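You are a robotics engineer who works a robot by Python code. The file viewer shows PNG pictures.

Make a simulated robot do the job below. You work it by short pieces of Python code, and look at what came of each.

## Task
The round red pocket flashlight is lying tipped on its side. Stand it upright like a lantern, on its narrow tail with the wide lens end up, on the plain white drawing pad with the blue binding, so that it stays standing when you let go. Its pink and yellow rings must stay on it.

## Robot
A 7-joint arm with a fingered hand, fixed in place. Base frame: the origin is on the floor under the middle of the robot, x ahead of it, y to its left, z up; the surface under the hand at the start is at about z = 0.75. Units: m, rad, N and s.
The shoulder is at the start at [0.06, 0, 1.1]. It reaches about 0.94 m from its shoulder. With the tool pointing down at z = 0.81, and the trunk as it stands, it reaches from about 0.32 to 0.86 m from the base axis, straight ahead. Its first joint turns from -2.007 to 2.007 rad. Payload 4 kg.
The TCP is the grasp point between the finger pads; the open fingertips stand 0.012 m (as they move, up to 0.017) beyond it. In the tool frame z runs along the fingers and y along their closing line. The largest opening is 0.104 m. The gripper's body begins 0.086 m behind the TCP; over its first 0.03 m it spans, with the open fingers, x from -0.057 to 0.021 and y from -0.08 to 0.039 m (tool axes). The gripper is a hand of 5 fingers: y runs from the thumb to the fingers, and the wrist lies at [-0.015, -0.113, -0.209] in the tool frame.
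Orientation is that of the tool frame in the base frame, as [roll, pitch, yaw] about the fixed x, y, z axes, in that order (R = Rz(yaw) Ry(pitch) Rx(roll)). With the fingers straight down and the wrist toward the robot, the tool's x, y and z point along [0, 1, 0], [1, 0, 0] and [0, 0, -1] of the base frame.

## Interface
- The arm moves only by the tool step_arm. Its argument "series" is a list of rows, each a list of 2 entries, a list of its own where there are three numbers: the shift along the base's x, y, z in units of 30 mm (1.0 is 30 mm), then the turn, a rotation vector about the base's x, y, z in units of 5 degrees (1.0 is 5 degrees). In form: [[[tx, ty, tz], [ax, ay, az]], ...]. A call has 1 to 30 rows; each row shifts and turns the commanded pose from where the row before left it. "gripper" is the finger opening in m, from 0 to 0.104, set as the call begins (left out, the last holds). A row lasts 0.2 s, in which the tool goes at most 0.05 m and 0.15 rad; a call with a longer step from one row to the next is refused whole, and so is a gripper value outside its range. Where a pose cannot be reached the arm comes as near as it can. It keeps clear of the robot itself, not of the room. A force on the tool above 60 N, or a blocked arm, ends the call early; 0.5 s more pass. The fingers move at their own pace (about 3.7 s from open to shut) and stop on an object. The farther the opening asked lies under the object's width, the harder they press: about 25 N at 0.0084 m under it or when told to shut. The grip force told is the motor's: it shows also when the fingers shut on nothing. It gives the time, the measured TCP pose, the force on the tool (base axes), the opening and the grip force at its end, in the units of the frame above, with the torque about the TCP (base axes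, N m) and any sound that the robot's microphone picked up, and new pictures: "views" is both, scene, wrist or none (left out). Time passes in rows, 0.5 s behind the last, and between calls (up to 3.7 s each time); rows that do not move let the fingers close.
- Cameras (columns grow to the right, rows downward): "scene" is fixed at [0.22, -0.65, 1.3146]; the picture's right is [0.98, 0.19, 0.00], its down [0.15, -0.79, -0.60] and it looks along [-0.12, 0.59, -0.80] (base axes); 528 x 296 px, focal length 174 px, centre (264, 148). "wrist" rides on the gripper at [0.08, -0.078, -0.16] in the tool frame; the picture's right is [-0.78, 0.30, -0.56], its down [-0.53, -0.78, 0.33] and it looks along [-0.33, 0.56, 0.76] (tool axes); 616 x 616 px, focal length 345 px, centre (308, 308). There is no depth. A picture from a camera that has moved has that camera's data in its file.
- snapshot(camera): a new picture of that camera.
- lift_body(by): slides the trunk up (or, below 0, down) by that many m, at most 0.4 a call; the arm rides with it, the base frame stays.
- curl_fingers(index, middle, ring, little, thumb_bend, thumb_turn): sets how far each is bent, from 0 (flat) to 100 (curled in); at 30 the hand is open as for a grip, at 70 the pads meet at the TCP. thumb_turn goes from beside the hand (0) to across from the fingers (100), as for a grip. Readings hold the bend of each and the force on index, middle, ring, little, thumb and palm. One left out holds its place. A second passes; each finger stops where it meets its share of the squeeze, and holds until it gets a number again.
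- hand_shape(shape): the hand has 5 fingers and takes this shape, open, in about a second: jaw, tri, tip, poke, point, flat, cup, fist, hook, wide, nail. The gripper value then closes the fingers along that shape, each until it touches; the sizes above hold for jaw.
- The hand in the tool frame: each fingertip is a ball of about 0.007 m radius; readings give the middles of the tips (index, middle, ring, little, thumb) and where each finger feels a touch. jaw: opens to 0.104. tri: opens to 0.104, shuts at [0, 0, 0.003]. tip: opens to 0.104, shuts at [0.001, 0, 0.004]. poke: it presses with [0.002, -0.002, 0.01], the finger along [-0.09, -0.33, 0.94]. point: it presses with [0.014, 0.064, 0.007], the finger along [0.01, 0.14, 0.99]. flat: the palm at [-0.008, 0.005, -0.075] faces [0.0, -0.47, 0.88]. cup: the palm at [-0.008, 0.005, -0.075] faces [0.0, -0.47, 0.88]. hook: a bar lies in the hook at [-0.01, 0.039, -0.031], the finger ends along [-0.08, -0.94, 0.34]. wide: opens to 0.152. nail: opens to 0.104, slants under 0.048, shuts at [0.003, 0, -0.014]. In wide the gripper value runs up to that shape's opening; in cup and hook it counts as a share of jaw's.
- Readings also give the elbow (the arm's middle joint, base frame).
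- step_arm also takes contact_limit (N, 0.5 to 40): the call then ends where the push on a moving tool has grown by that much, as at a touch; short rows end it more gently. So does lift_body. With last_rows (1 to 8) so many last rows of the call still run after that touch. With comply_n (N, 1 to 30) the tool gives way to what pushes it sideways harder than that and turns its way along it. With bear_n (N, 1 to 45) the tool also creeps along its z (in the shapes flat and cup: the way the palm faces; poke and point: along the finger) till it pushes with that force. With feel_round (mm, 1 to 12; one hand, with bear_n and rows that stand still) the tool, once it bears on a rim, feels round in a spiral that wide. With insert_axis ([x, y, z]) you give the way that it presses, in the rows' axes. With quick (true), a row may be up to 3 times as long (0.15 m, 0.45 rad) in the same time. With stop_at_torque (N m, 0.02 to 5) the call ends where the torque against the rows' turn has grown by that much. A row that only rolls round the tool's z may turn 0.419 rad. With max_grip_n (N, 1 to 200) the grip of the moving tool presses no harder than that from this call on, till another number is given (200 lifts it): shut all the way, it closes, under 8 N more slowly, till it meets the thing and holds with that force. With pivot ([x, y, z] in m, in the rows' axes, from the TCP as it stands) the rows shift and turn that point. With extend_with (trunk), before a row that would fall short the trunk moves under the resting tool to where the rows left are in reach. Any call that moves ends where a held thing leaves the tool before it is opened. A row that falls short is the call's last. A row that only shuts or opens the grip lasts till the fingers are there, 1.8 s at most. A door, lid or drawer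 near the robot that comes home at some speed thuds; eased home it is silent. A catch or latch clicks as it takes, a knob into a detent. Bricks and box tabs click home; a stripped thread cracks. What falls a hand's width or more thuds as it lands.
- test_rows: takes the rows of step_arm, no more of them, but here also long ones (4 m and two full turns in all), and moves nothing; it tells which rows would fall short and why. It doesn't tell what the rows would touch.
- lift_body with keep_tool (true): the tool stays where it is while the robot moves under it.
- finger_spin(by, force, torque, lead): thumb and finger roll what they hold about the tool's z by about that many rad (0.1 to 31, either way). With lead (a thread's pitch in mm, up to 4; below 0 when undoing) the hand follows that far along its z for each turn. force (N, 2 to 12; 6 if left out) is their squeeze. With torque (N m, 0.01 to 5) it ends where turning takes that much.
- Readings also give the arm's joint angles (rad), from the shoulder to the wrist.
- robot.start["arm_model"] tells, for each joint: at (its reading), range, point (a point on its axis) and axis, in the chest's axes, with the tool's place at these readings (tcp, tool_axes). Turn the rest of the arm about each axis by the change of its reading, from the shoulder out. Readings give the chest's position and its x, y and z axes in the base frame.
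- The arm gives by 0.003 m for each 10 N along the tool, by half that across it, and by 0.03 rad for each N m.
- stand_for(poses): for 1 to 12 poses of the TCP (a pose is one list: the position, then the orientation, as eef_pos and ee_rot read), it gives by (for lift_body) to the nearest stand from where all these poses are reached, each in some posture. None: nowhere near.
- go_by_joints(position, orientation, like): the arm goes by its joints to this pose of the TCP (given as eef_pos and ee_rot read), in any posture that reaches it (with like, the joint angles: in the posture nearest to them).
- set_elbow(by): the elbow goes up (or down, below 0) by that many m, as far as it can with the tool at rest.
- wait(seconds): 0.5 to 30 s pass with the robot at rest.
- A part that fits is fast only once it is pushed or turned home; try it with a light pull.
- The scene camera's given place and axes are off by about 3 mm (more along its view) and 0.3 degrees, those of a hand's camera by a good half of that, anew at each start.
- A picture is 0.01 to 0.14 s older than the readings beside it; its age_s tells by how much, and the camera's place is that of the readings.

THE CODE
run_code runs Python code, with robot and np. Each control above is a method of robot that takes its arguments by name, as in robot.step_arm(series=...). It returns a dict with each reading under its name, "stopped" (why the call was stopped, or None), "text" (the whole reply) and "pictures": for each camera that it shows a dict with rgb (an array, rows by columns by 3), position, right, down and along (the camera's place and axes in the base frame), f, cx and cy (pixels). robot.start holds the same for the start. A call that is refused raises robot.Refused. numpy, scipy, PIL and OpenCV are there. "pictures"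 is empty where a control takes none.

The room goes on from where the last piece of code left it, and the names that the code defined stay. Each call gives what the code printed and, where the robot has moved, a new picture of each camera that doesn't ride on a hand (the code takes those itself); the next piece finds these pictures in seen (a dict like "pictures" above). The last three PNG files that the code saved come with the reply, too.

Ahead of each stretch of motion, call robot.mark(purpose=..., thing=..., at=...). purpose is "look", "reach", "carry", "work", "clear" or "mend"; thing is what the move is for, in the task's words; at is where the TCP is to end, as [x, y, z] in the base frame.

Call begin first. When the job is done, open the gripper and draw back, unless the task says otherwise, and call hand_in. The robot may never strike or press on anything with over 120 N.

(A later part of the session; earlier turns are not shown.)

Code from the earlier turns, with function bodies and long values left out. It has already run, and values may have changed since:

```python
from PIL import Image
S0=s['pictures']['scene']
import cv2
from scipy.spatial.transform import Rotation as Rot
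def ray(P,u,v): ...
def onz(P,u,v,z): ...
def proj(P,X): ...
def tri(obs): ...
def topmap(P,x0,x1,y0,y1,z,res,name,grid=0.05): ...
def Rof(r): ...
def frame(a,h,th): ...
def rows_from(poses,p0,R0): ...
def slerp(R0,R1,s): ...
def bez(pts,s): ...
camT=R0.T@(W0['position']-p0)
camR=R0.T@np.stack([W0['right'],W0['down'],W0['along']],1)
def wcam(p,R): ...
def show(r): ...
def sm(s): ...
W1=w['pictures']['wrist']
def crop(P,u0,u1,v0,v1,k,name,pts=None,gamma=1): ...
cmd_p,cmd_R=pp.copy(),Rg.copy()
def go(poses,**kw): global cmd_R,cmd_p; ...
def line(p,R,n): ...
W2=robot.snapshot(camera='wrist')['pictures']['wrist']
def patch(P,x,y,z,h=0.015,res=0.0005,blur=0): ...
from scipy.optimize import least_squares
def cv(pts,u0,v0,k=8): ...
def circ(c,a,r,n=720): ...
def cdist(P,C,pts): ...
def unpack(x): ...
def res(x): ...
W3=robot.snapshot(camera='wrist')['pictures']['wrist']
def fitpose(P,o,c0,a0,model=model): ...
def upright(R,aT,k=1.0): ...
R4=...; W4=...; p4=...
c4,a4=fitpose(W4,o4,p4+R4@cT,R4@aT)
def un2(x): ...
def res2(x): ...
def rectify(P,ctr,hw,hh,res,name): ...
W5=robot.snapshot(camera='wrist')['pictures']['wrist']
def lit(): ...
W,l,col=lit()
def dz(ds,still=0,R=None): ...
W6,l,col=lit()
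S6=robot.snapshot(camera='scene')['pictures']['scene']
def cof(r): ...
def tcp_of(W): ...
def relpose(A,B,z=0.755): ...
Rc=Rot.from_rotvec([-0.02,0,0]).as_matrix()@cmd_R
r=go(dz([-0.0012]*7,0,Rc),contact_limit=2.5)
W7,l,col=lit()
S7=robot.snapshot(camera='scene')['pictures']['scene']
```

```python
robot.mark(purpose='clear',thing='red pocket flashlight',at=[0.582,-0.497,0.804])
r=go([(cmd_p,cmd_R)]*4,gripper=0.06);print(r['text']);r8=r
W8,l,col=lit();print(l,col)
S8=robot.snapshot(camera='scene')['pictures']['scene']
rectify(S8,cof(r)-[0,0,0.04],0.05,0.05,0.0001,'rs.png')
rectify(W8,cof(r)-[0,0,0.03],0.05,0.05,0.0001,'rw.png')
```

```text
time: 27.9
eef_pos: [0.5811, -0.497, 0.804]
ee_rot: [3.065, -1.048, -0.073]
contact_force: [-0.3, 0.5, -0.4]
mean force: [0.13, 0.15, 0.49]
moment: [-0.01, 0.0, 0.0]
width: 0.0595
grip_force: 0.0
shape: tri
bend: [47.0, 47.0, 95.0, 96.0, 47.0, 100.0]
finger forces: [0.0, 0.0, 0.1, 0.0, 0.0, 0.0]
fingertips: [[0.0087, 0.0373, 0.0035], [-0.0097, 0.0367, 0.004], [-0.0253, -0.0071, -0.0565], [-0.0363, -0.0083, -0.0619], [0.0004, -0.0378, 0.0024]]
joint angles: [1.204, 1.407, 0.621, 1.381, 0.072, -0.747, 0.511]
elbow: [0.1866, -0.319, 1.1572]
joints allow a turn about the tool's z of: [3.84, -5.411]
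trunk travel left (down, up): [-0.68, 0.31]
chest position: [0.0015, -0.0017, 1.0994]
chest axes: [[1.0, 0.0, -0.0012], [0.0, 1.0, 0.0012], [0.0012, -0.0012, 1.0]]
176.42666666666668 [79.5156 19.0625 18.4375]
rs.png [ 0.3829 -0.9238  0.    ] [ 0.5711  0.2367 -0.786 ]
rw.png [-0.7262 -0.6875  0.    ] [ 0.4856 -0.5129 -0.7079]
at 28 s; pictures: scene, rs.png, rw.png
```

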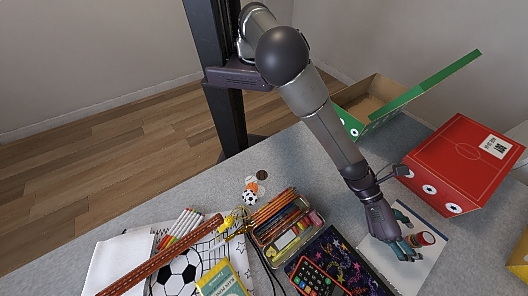

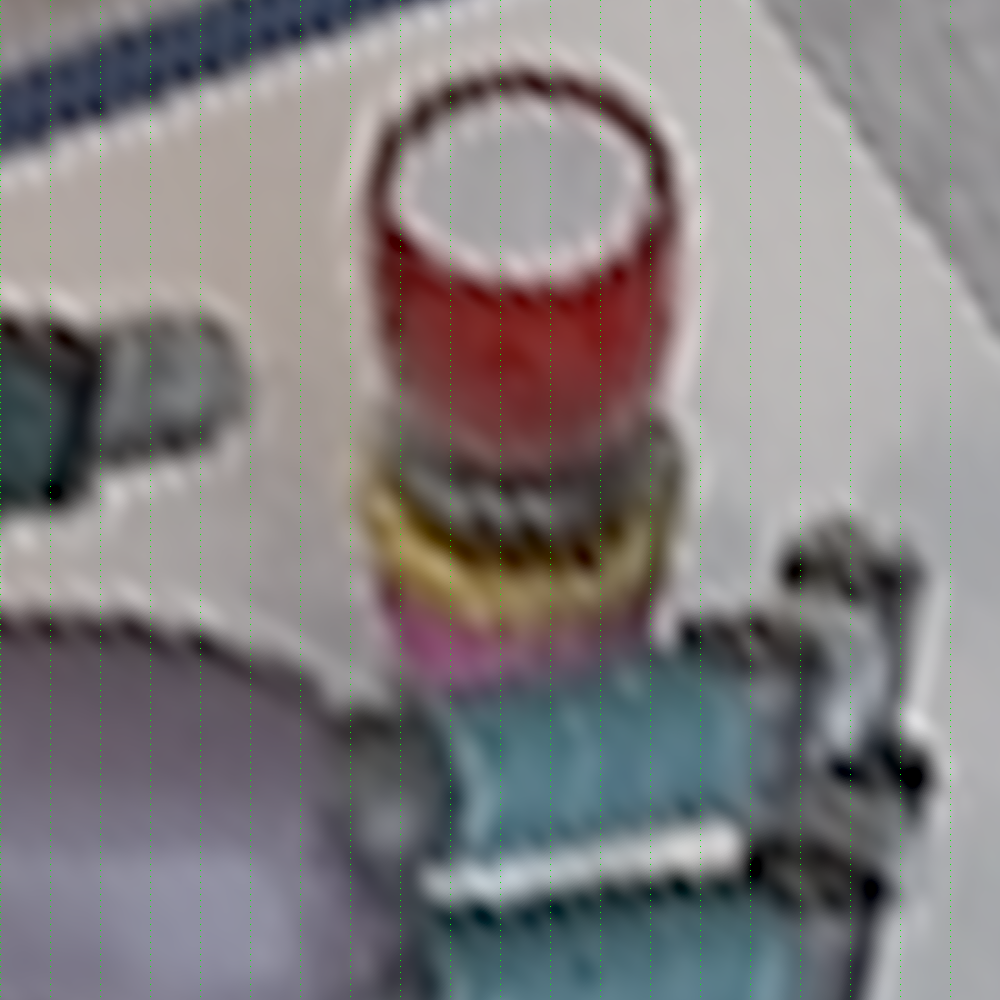

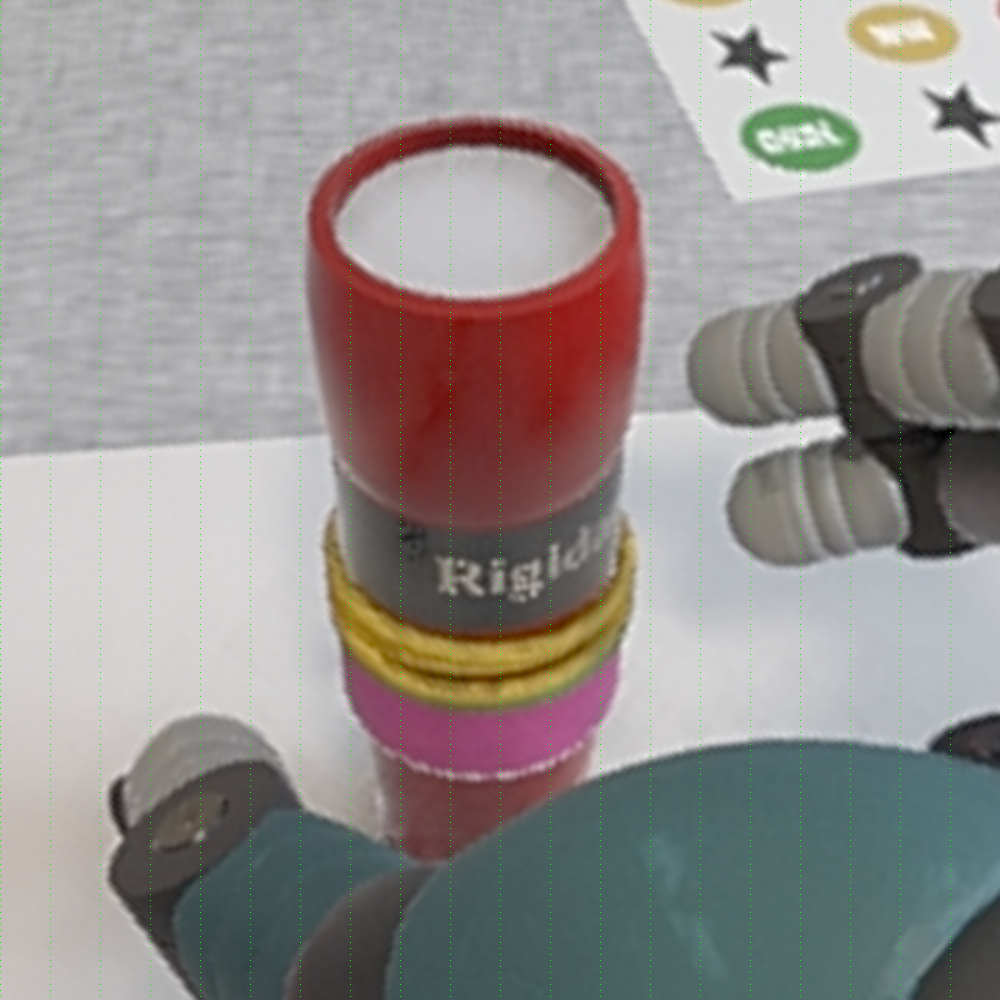

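```python
zt=Rof(r8)[:,2]
pe=cmd_p-0.12*zt+[0,0,0.04]
poses=[(bez([cmd_p,cmd_p-0.07*zt,pe],0.3*(i/9)+0.7*sm(i/9)),cmd_R) for i in range(1,10)]
t=robot.test_rows(series=rows_from(poses,cmd_p,cmd_R));print(t['text'])
if t['text'].startswith('every row'):
    robot.mark(purpose='clear',thing='red pocket flashlight',at=[float(x) for x in pe])
    r=go(poses,gripper=0.1,views='both');print(r['text'])
    W9=robot.snapshot(camera='wrist')['pictures']['wrist'];S9=robot.snapshot(camera='scene')['pictures']['scene']
    Image.fromarray(W9['rgb']).resize((1232,1232),Image.LANCZOS).save('w.png')
    Image.fromarray(np.vstack([S0['rgb'][150:,70:],S9['rgb'][150:,70:]])).resize((1832,1168),Image.LANCZOS).save('cmp.png')
    crop(S9,350,460,190,296,9,'sc.png')
```

```text
every row is in reach
fingertips at the last pose, as now bent (base frame): [[0.482, -0.518, 0.911], [0.473, -0.518, 0.895], [0.42, -0.465, 0.91], [0.409, -0.463, 0.902], [0.487, -0.444, 0.901]]
time: 30.2
eef_pos: [0.4776, -0.4804, 0.903]
ee_rot: [3.065, -1.048, -0.073]
contact_force: [-0.2, -0.1, -0.2]
moment: [0.03, -0.04, 0.02]
width: 0.0975
grip_force: 0.0
shape: tri
bend: [32.0, 32.0, 95.0, 96.0, 33.0, 98.0]
finger forces: [0.0, 0.0, 0.0, 0.0, 0.0, 0.0]
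fingertips: [[0.0087, 0.0561, 0.0036], [-0.0086, 0.0562, 0.0042], [-0.0253, -0.0071, -0.0565], [-0.0363, -0.0083, -0.0619], [0.0003, -0.0573, 0.0024]]
joint angles: [1.456, 1.073, 0.654, 1.812, 0.023, -0.764, 0.585]
elbow: [0.0959, -0.3065, 1.269]
joints allow a turn about the tool's z of: [0.698, -5.934]
trunk travel left (down, up): [-0.68, 0.31]
chest position: [0.0009, -0.0017, 1.0993]
chest axes: [[1.0, 0.0, -0.0006], [0.0, 1.0, 0.0011], [0.0006, -0.0011, 1.0]]
at 30 s; pictures: scene, w.png, cmp.png, sc.png
```

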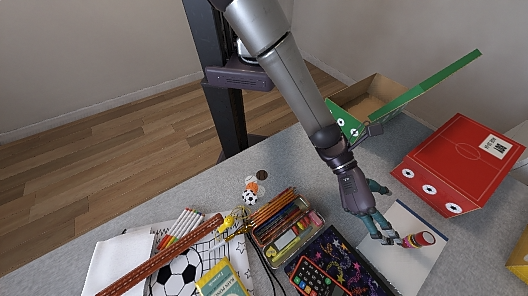

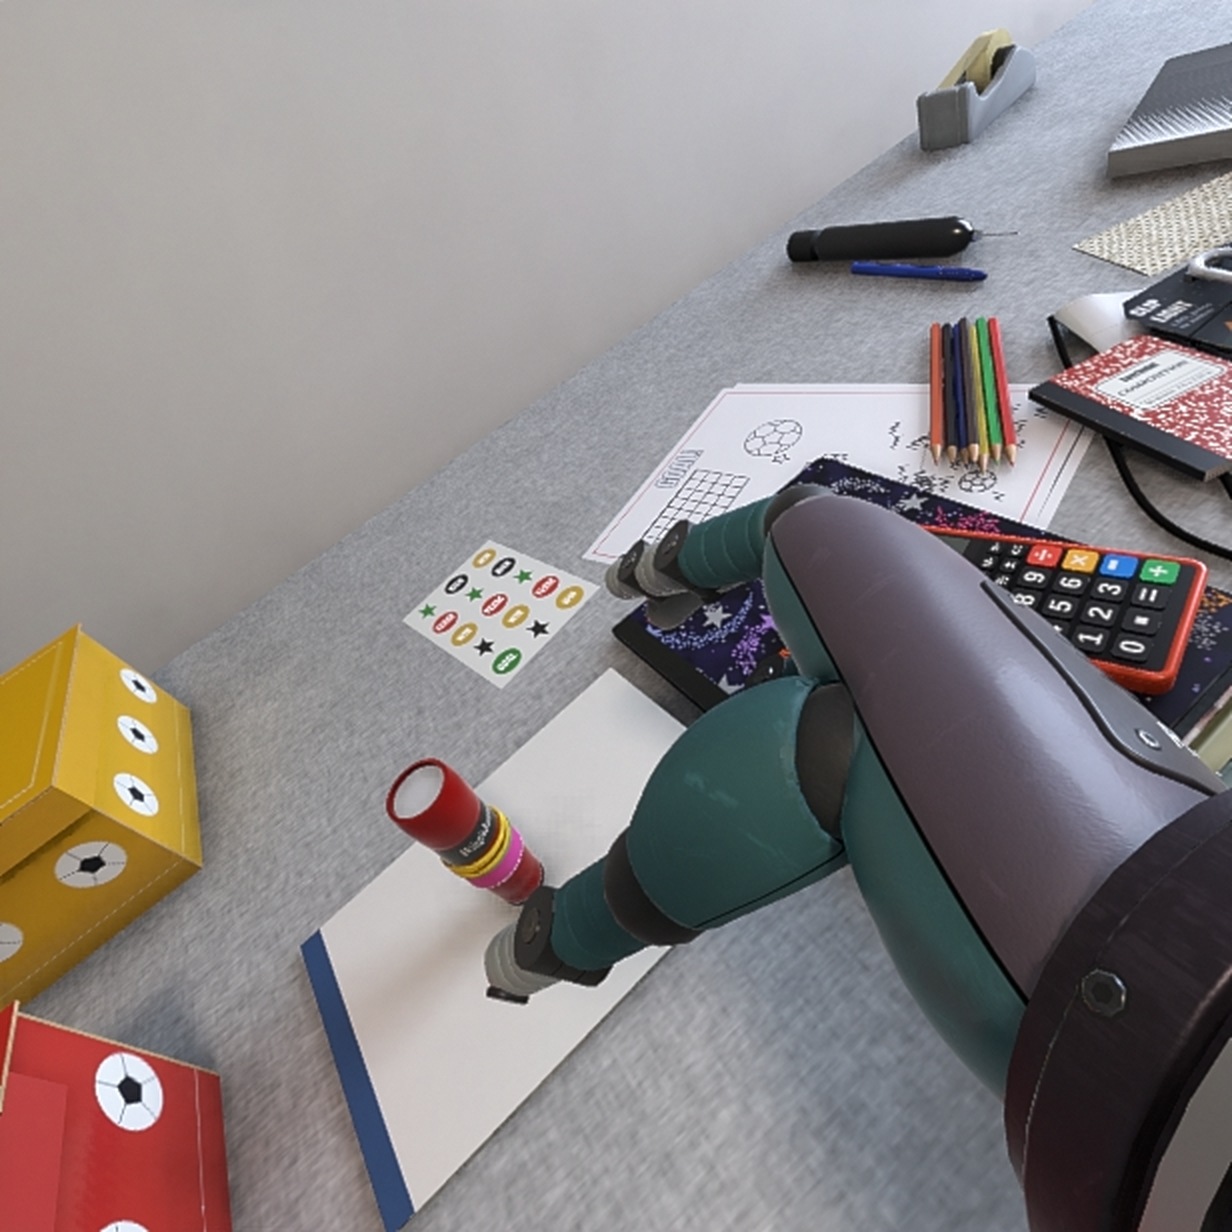

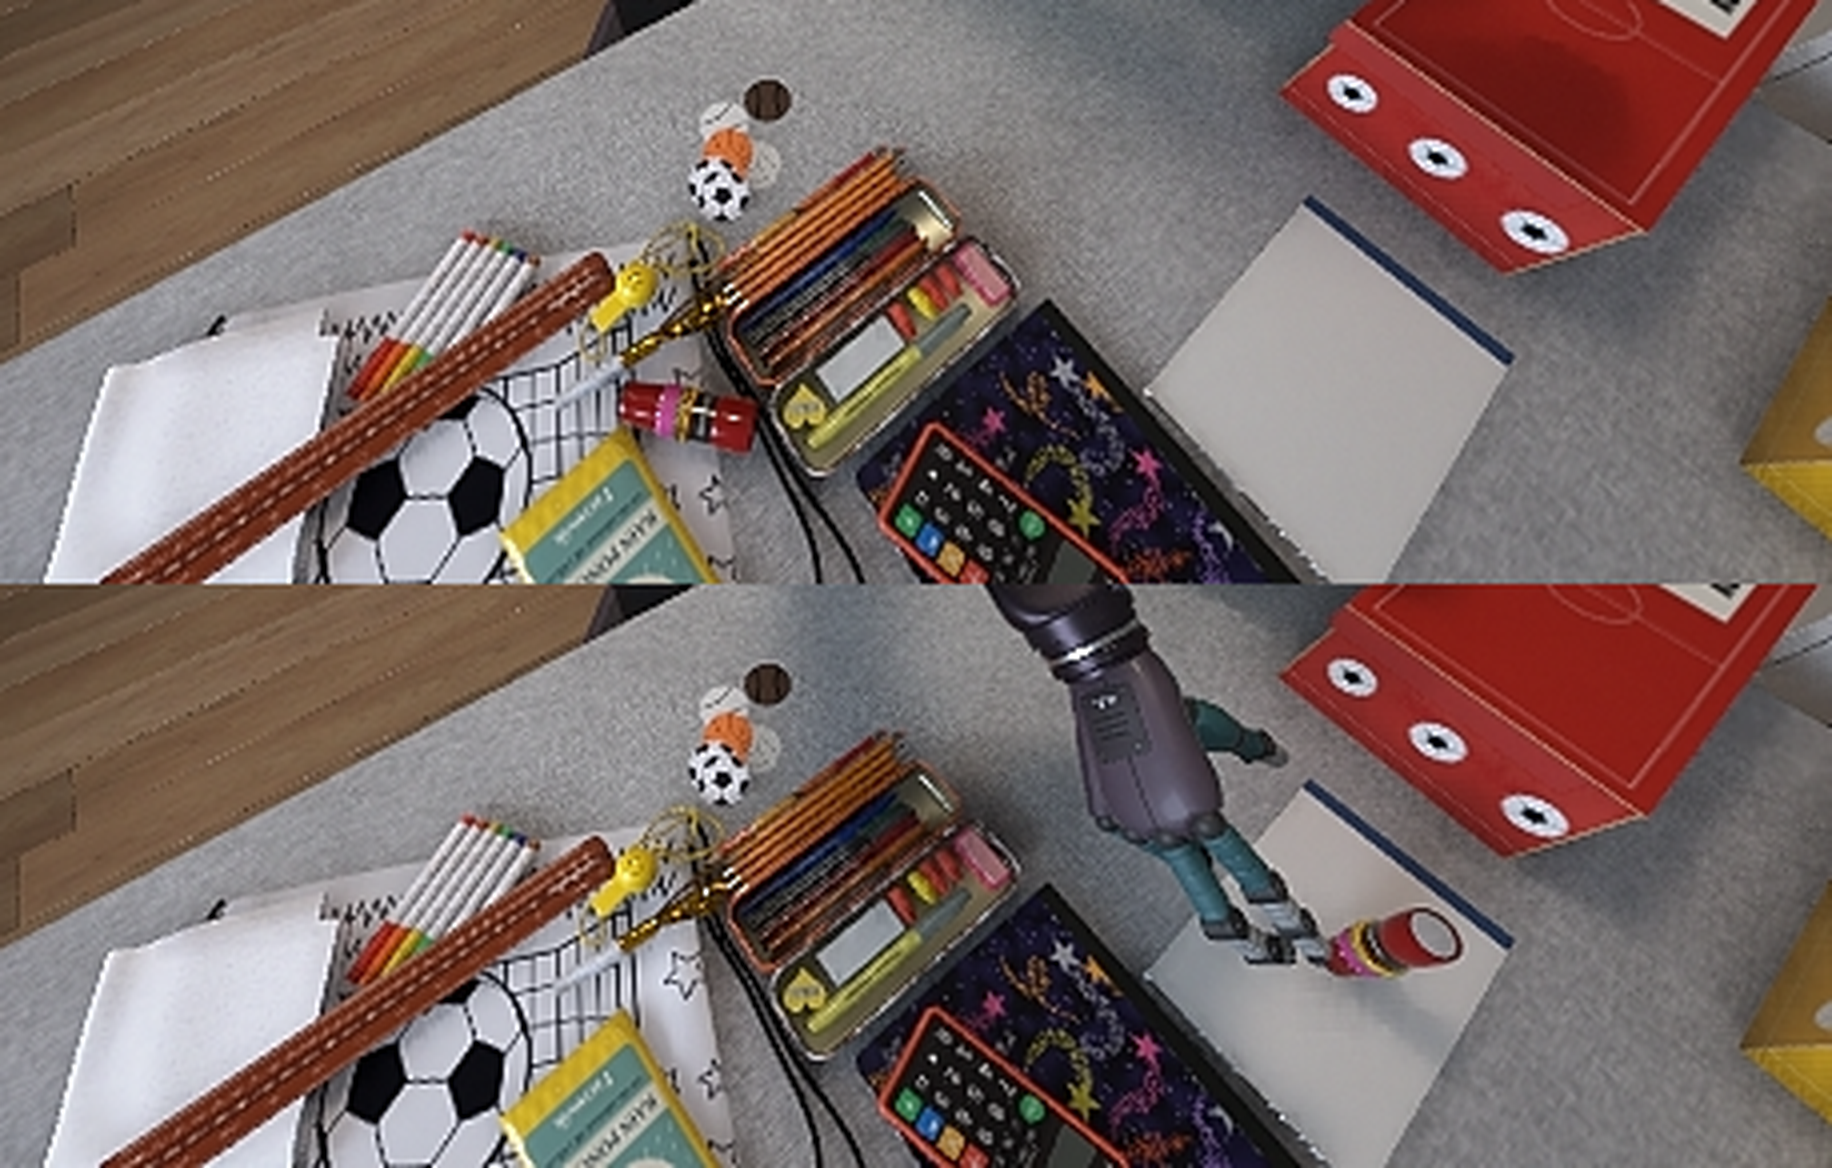

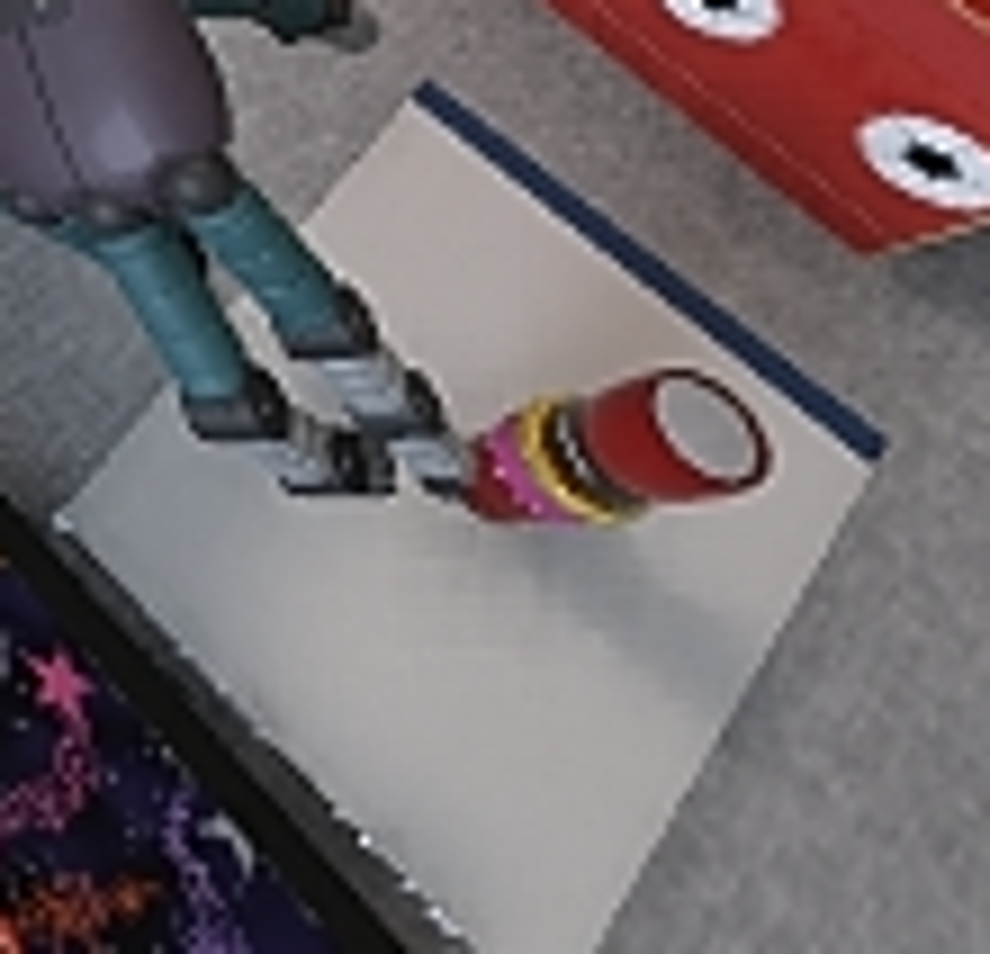

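```python
r=robot.wait(seconds=1.5);print(r.get('heard'))
W10=robot.snapshot(camera='wrist')['pictures']['wrist']
L,e=tri([(W9,209,395.5),(S9,350+712/9,190+428/9)]);print(L,e)
print('change',np.abs(W10['rgb'][375:455,190:275].astype(float)-W9['rgb'][375:455,190:275]).mean())
print('tip distances',np.linalg.norm(np.array(r['eef_pos'])+np.array(r['fingertips'])@Rof(r).T-L,axis=1))
rectify(W10,L-[0,0,0.04],0.05,0.055,0.0001,'rw.png')
```

```text
None
[ 0.592 -0.498  0.851] [array([-2.4, -0.4]), array([-1. ,  0.1])]
change 7.4056372549019605
tip distances [0.1352 0.1362 0.1867 0.1945 0.1367]
rw.png [-0.4954 -0.8687  0.    ] [ 0.6022 -0.3434 -0.7207]
at 32 s; pictures: scene, rw.png
```

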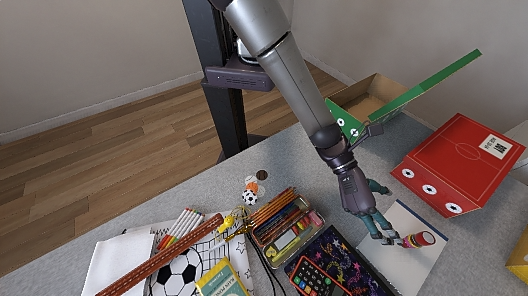

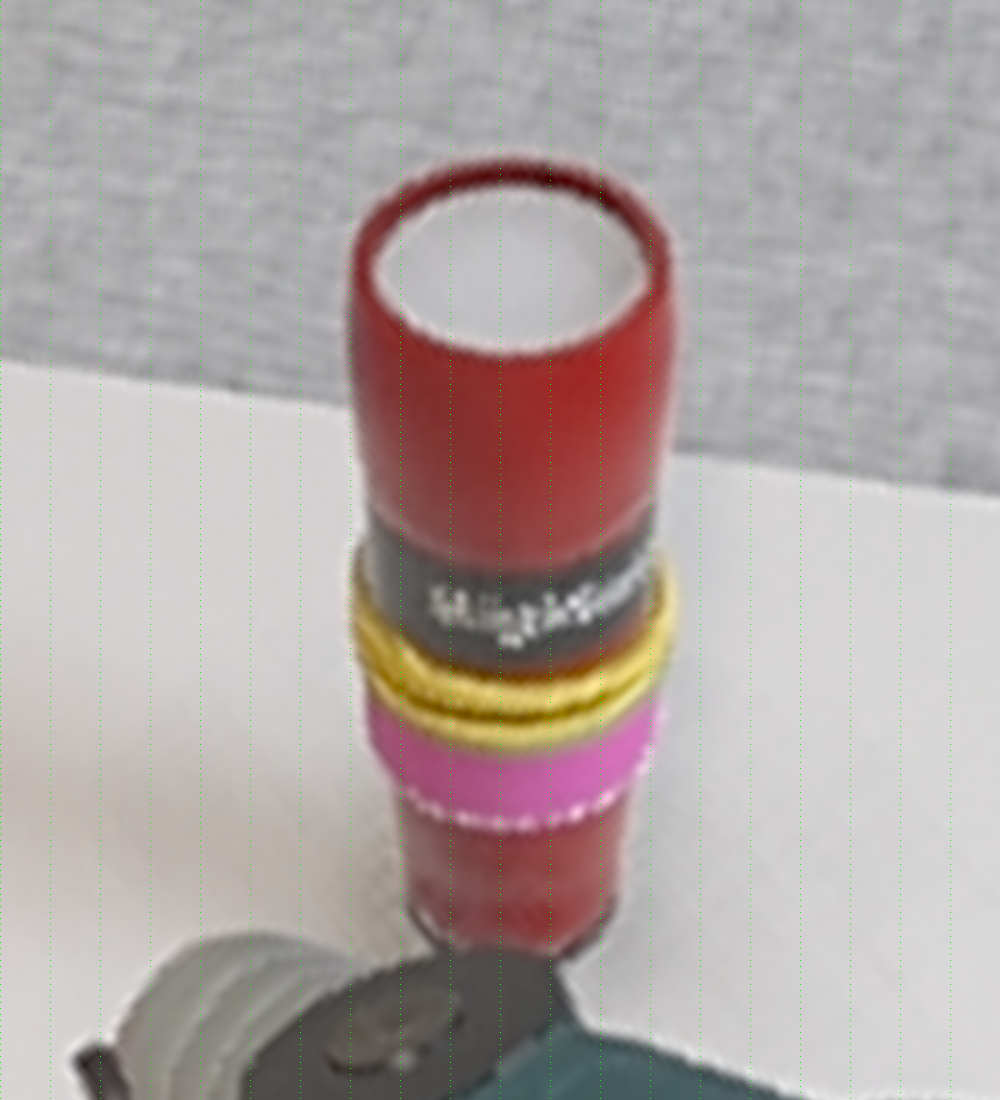

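Request:
hand_in()

```text
Handed in.
```

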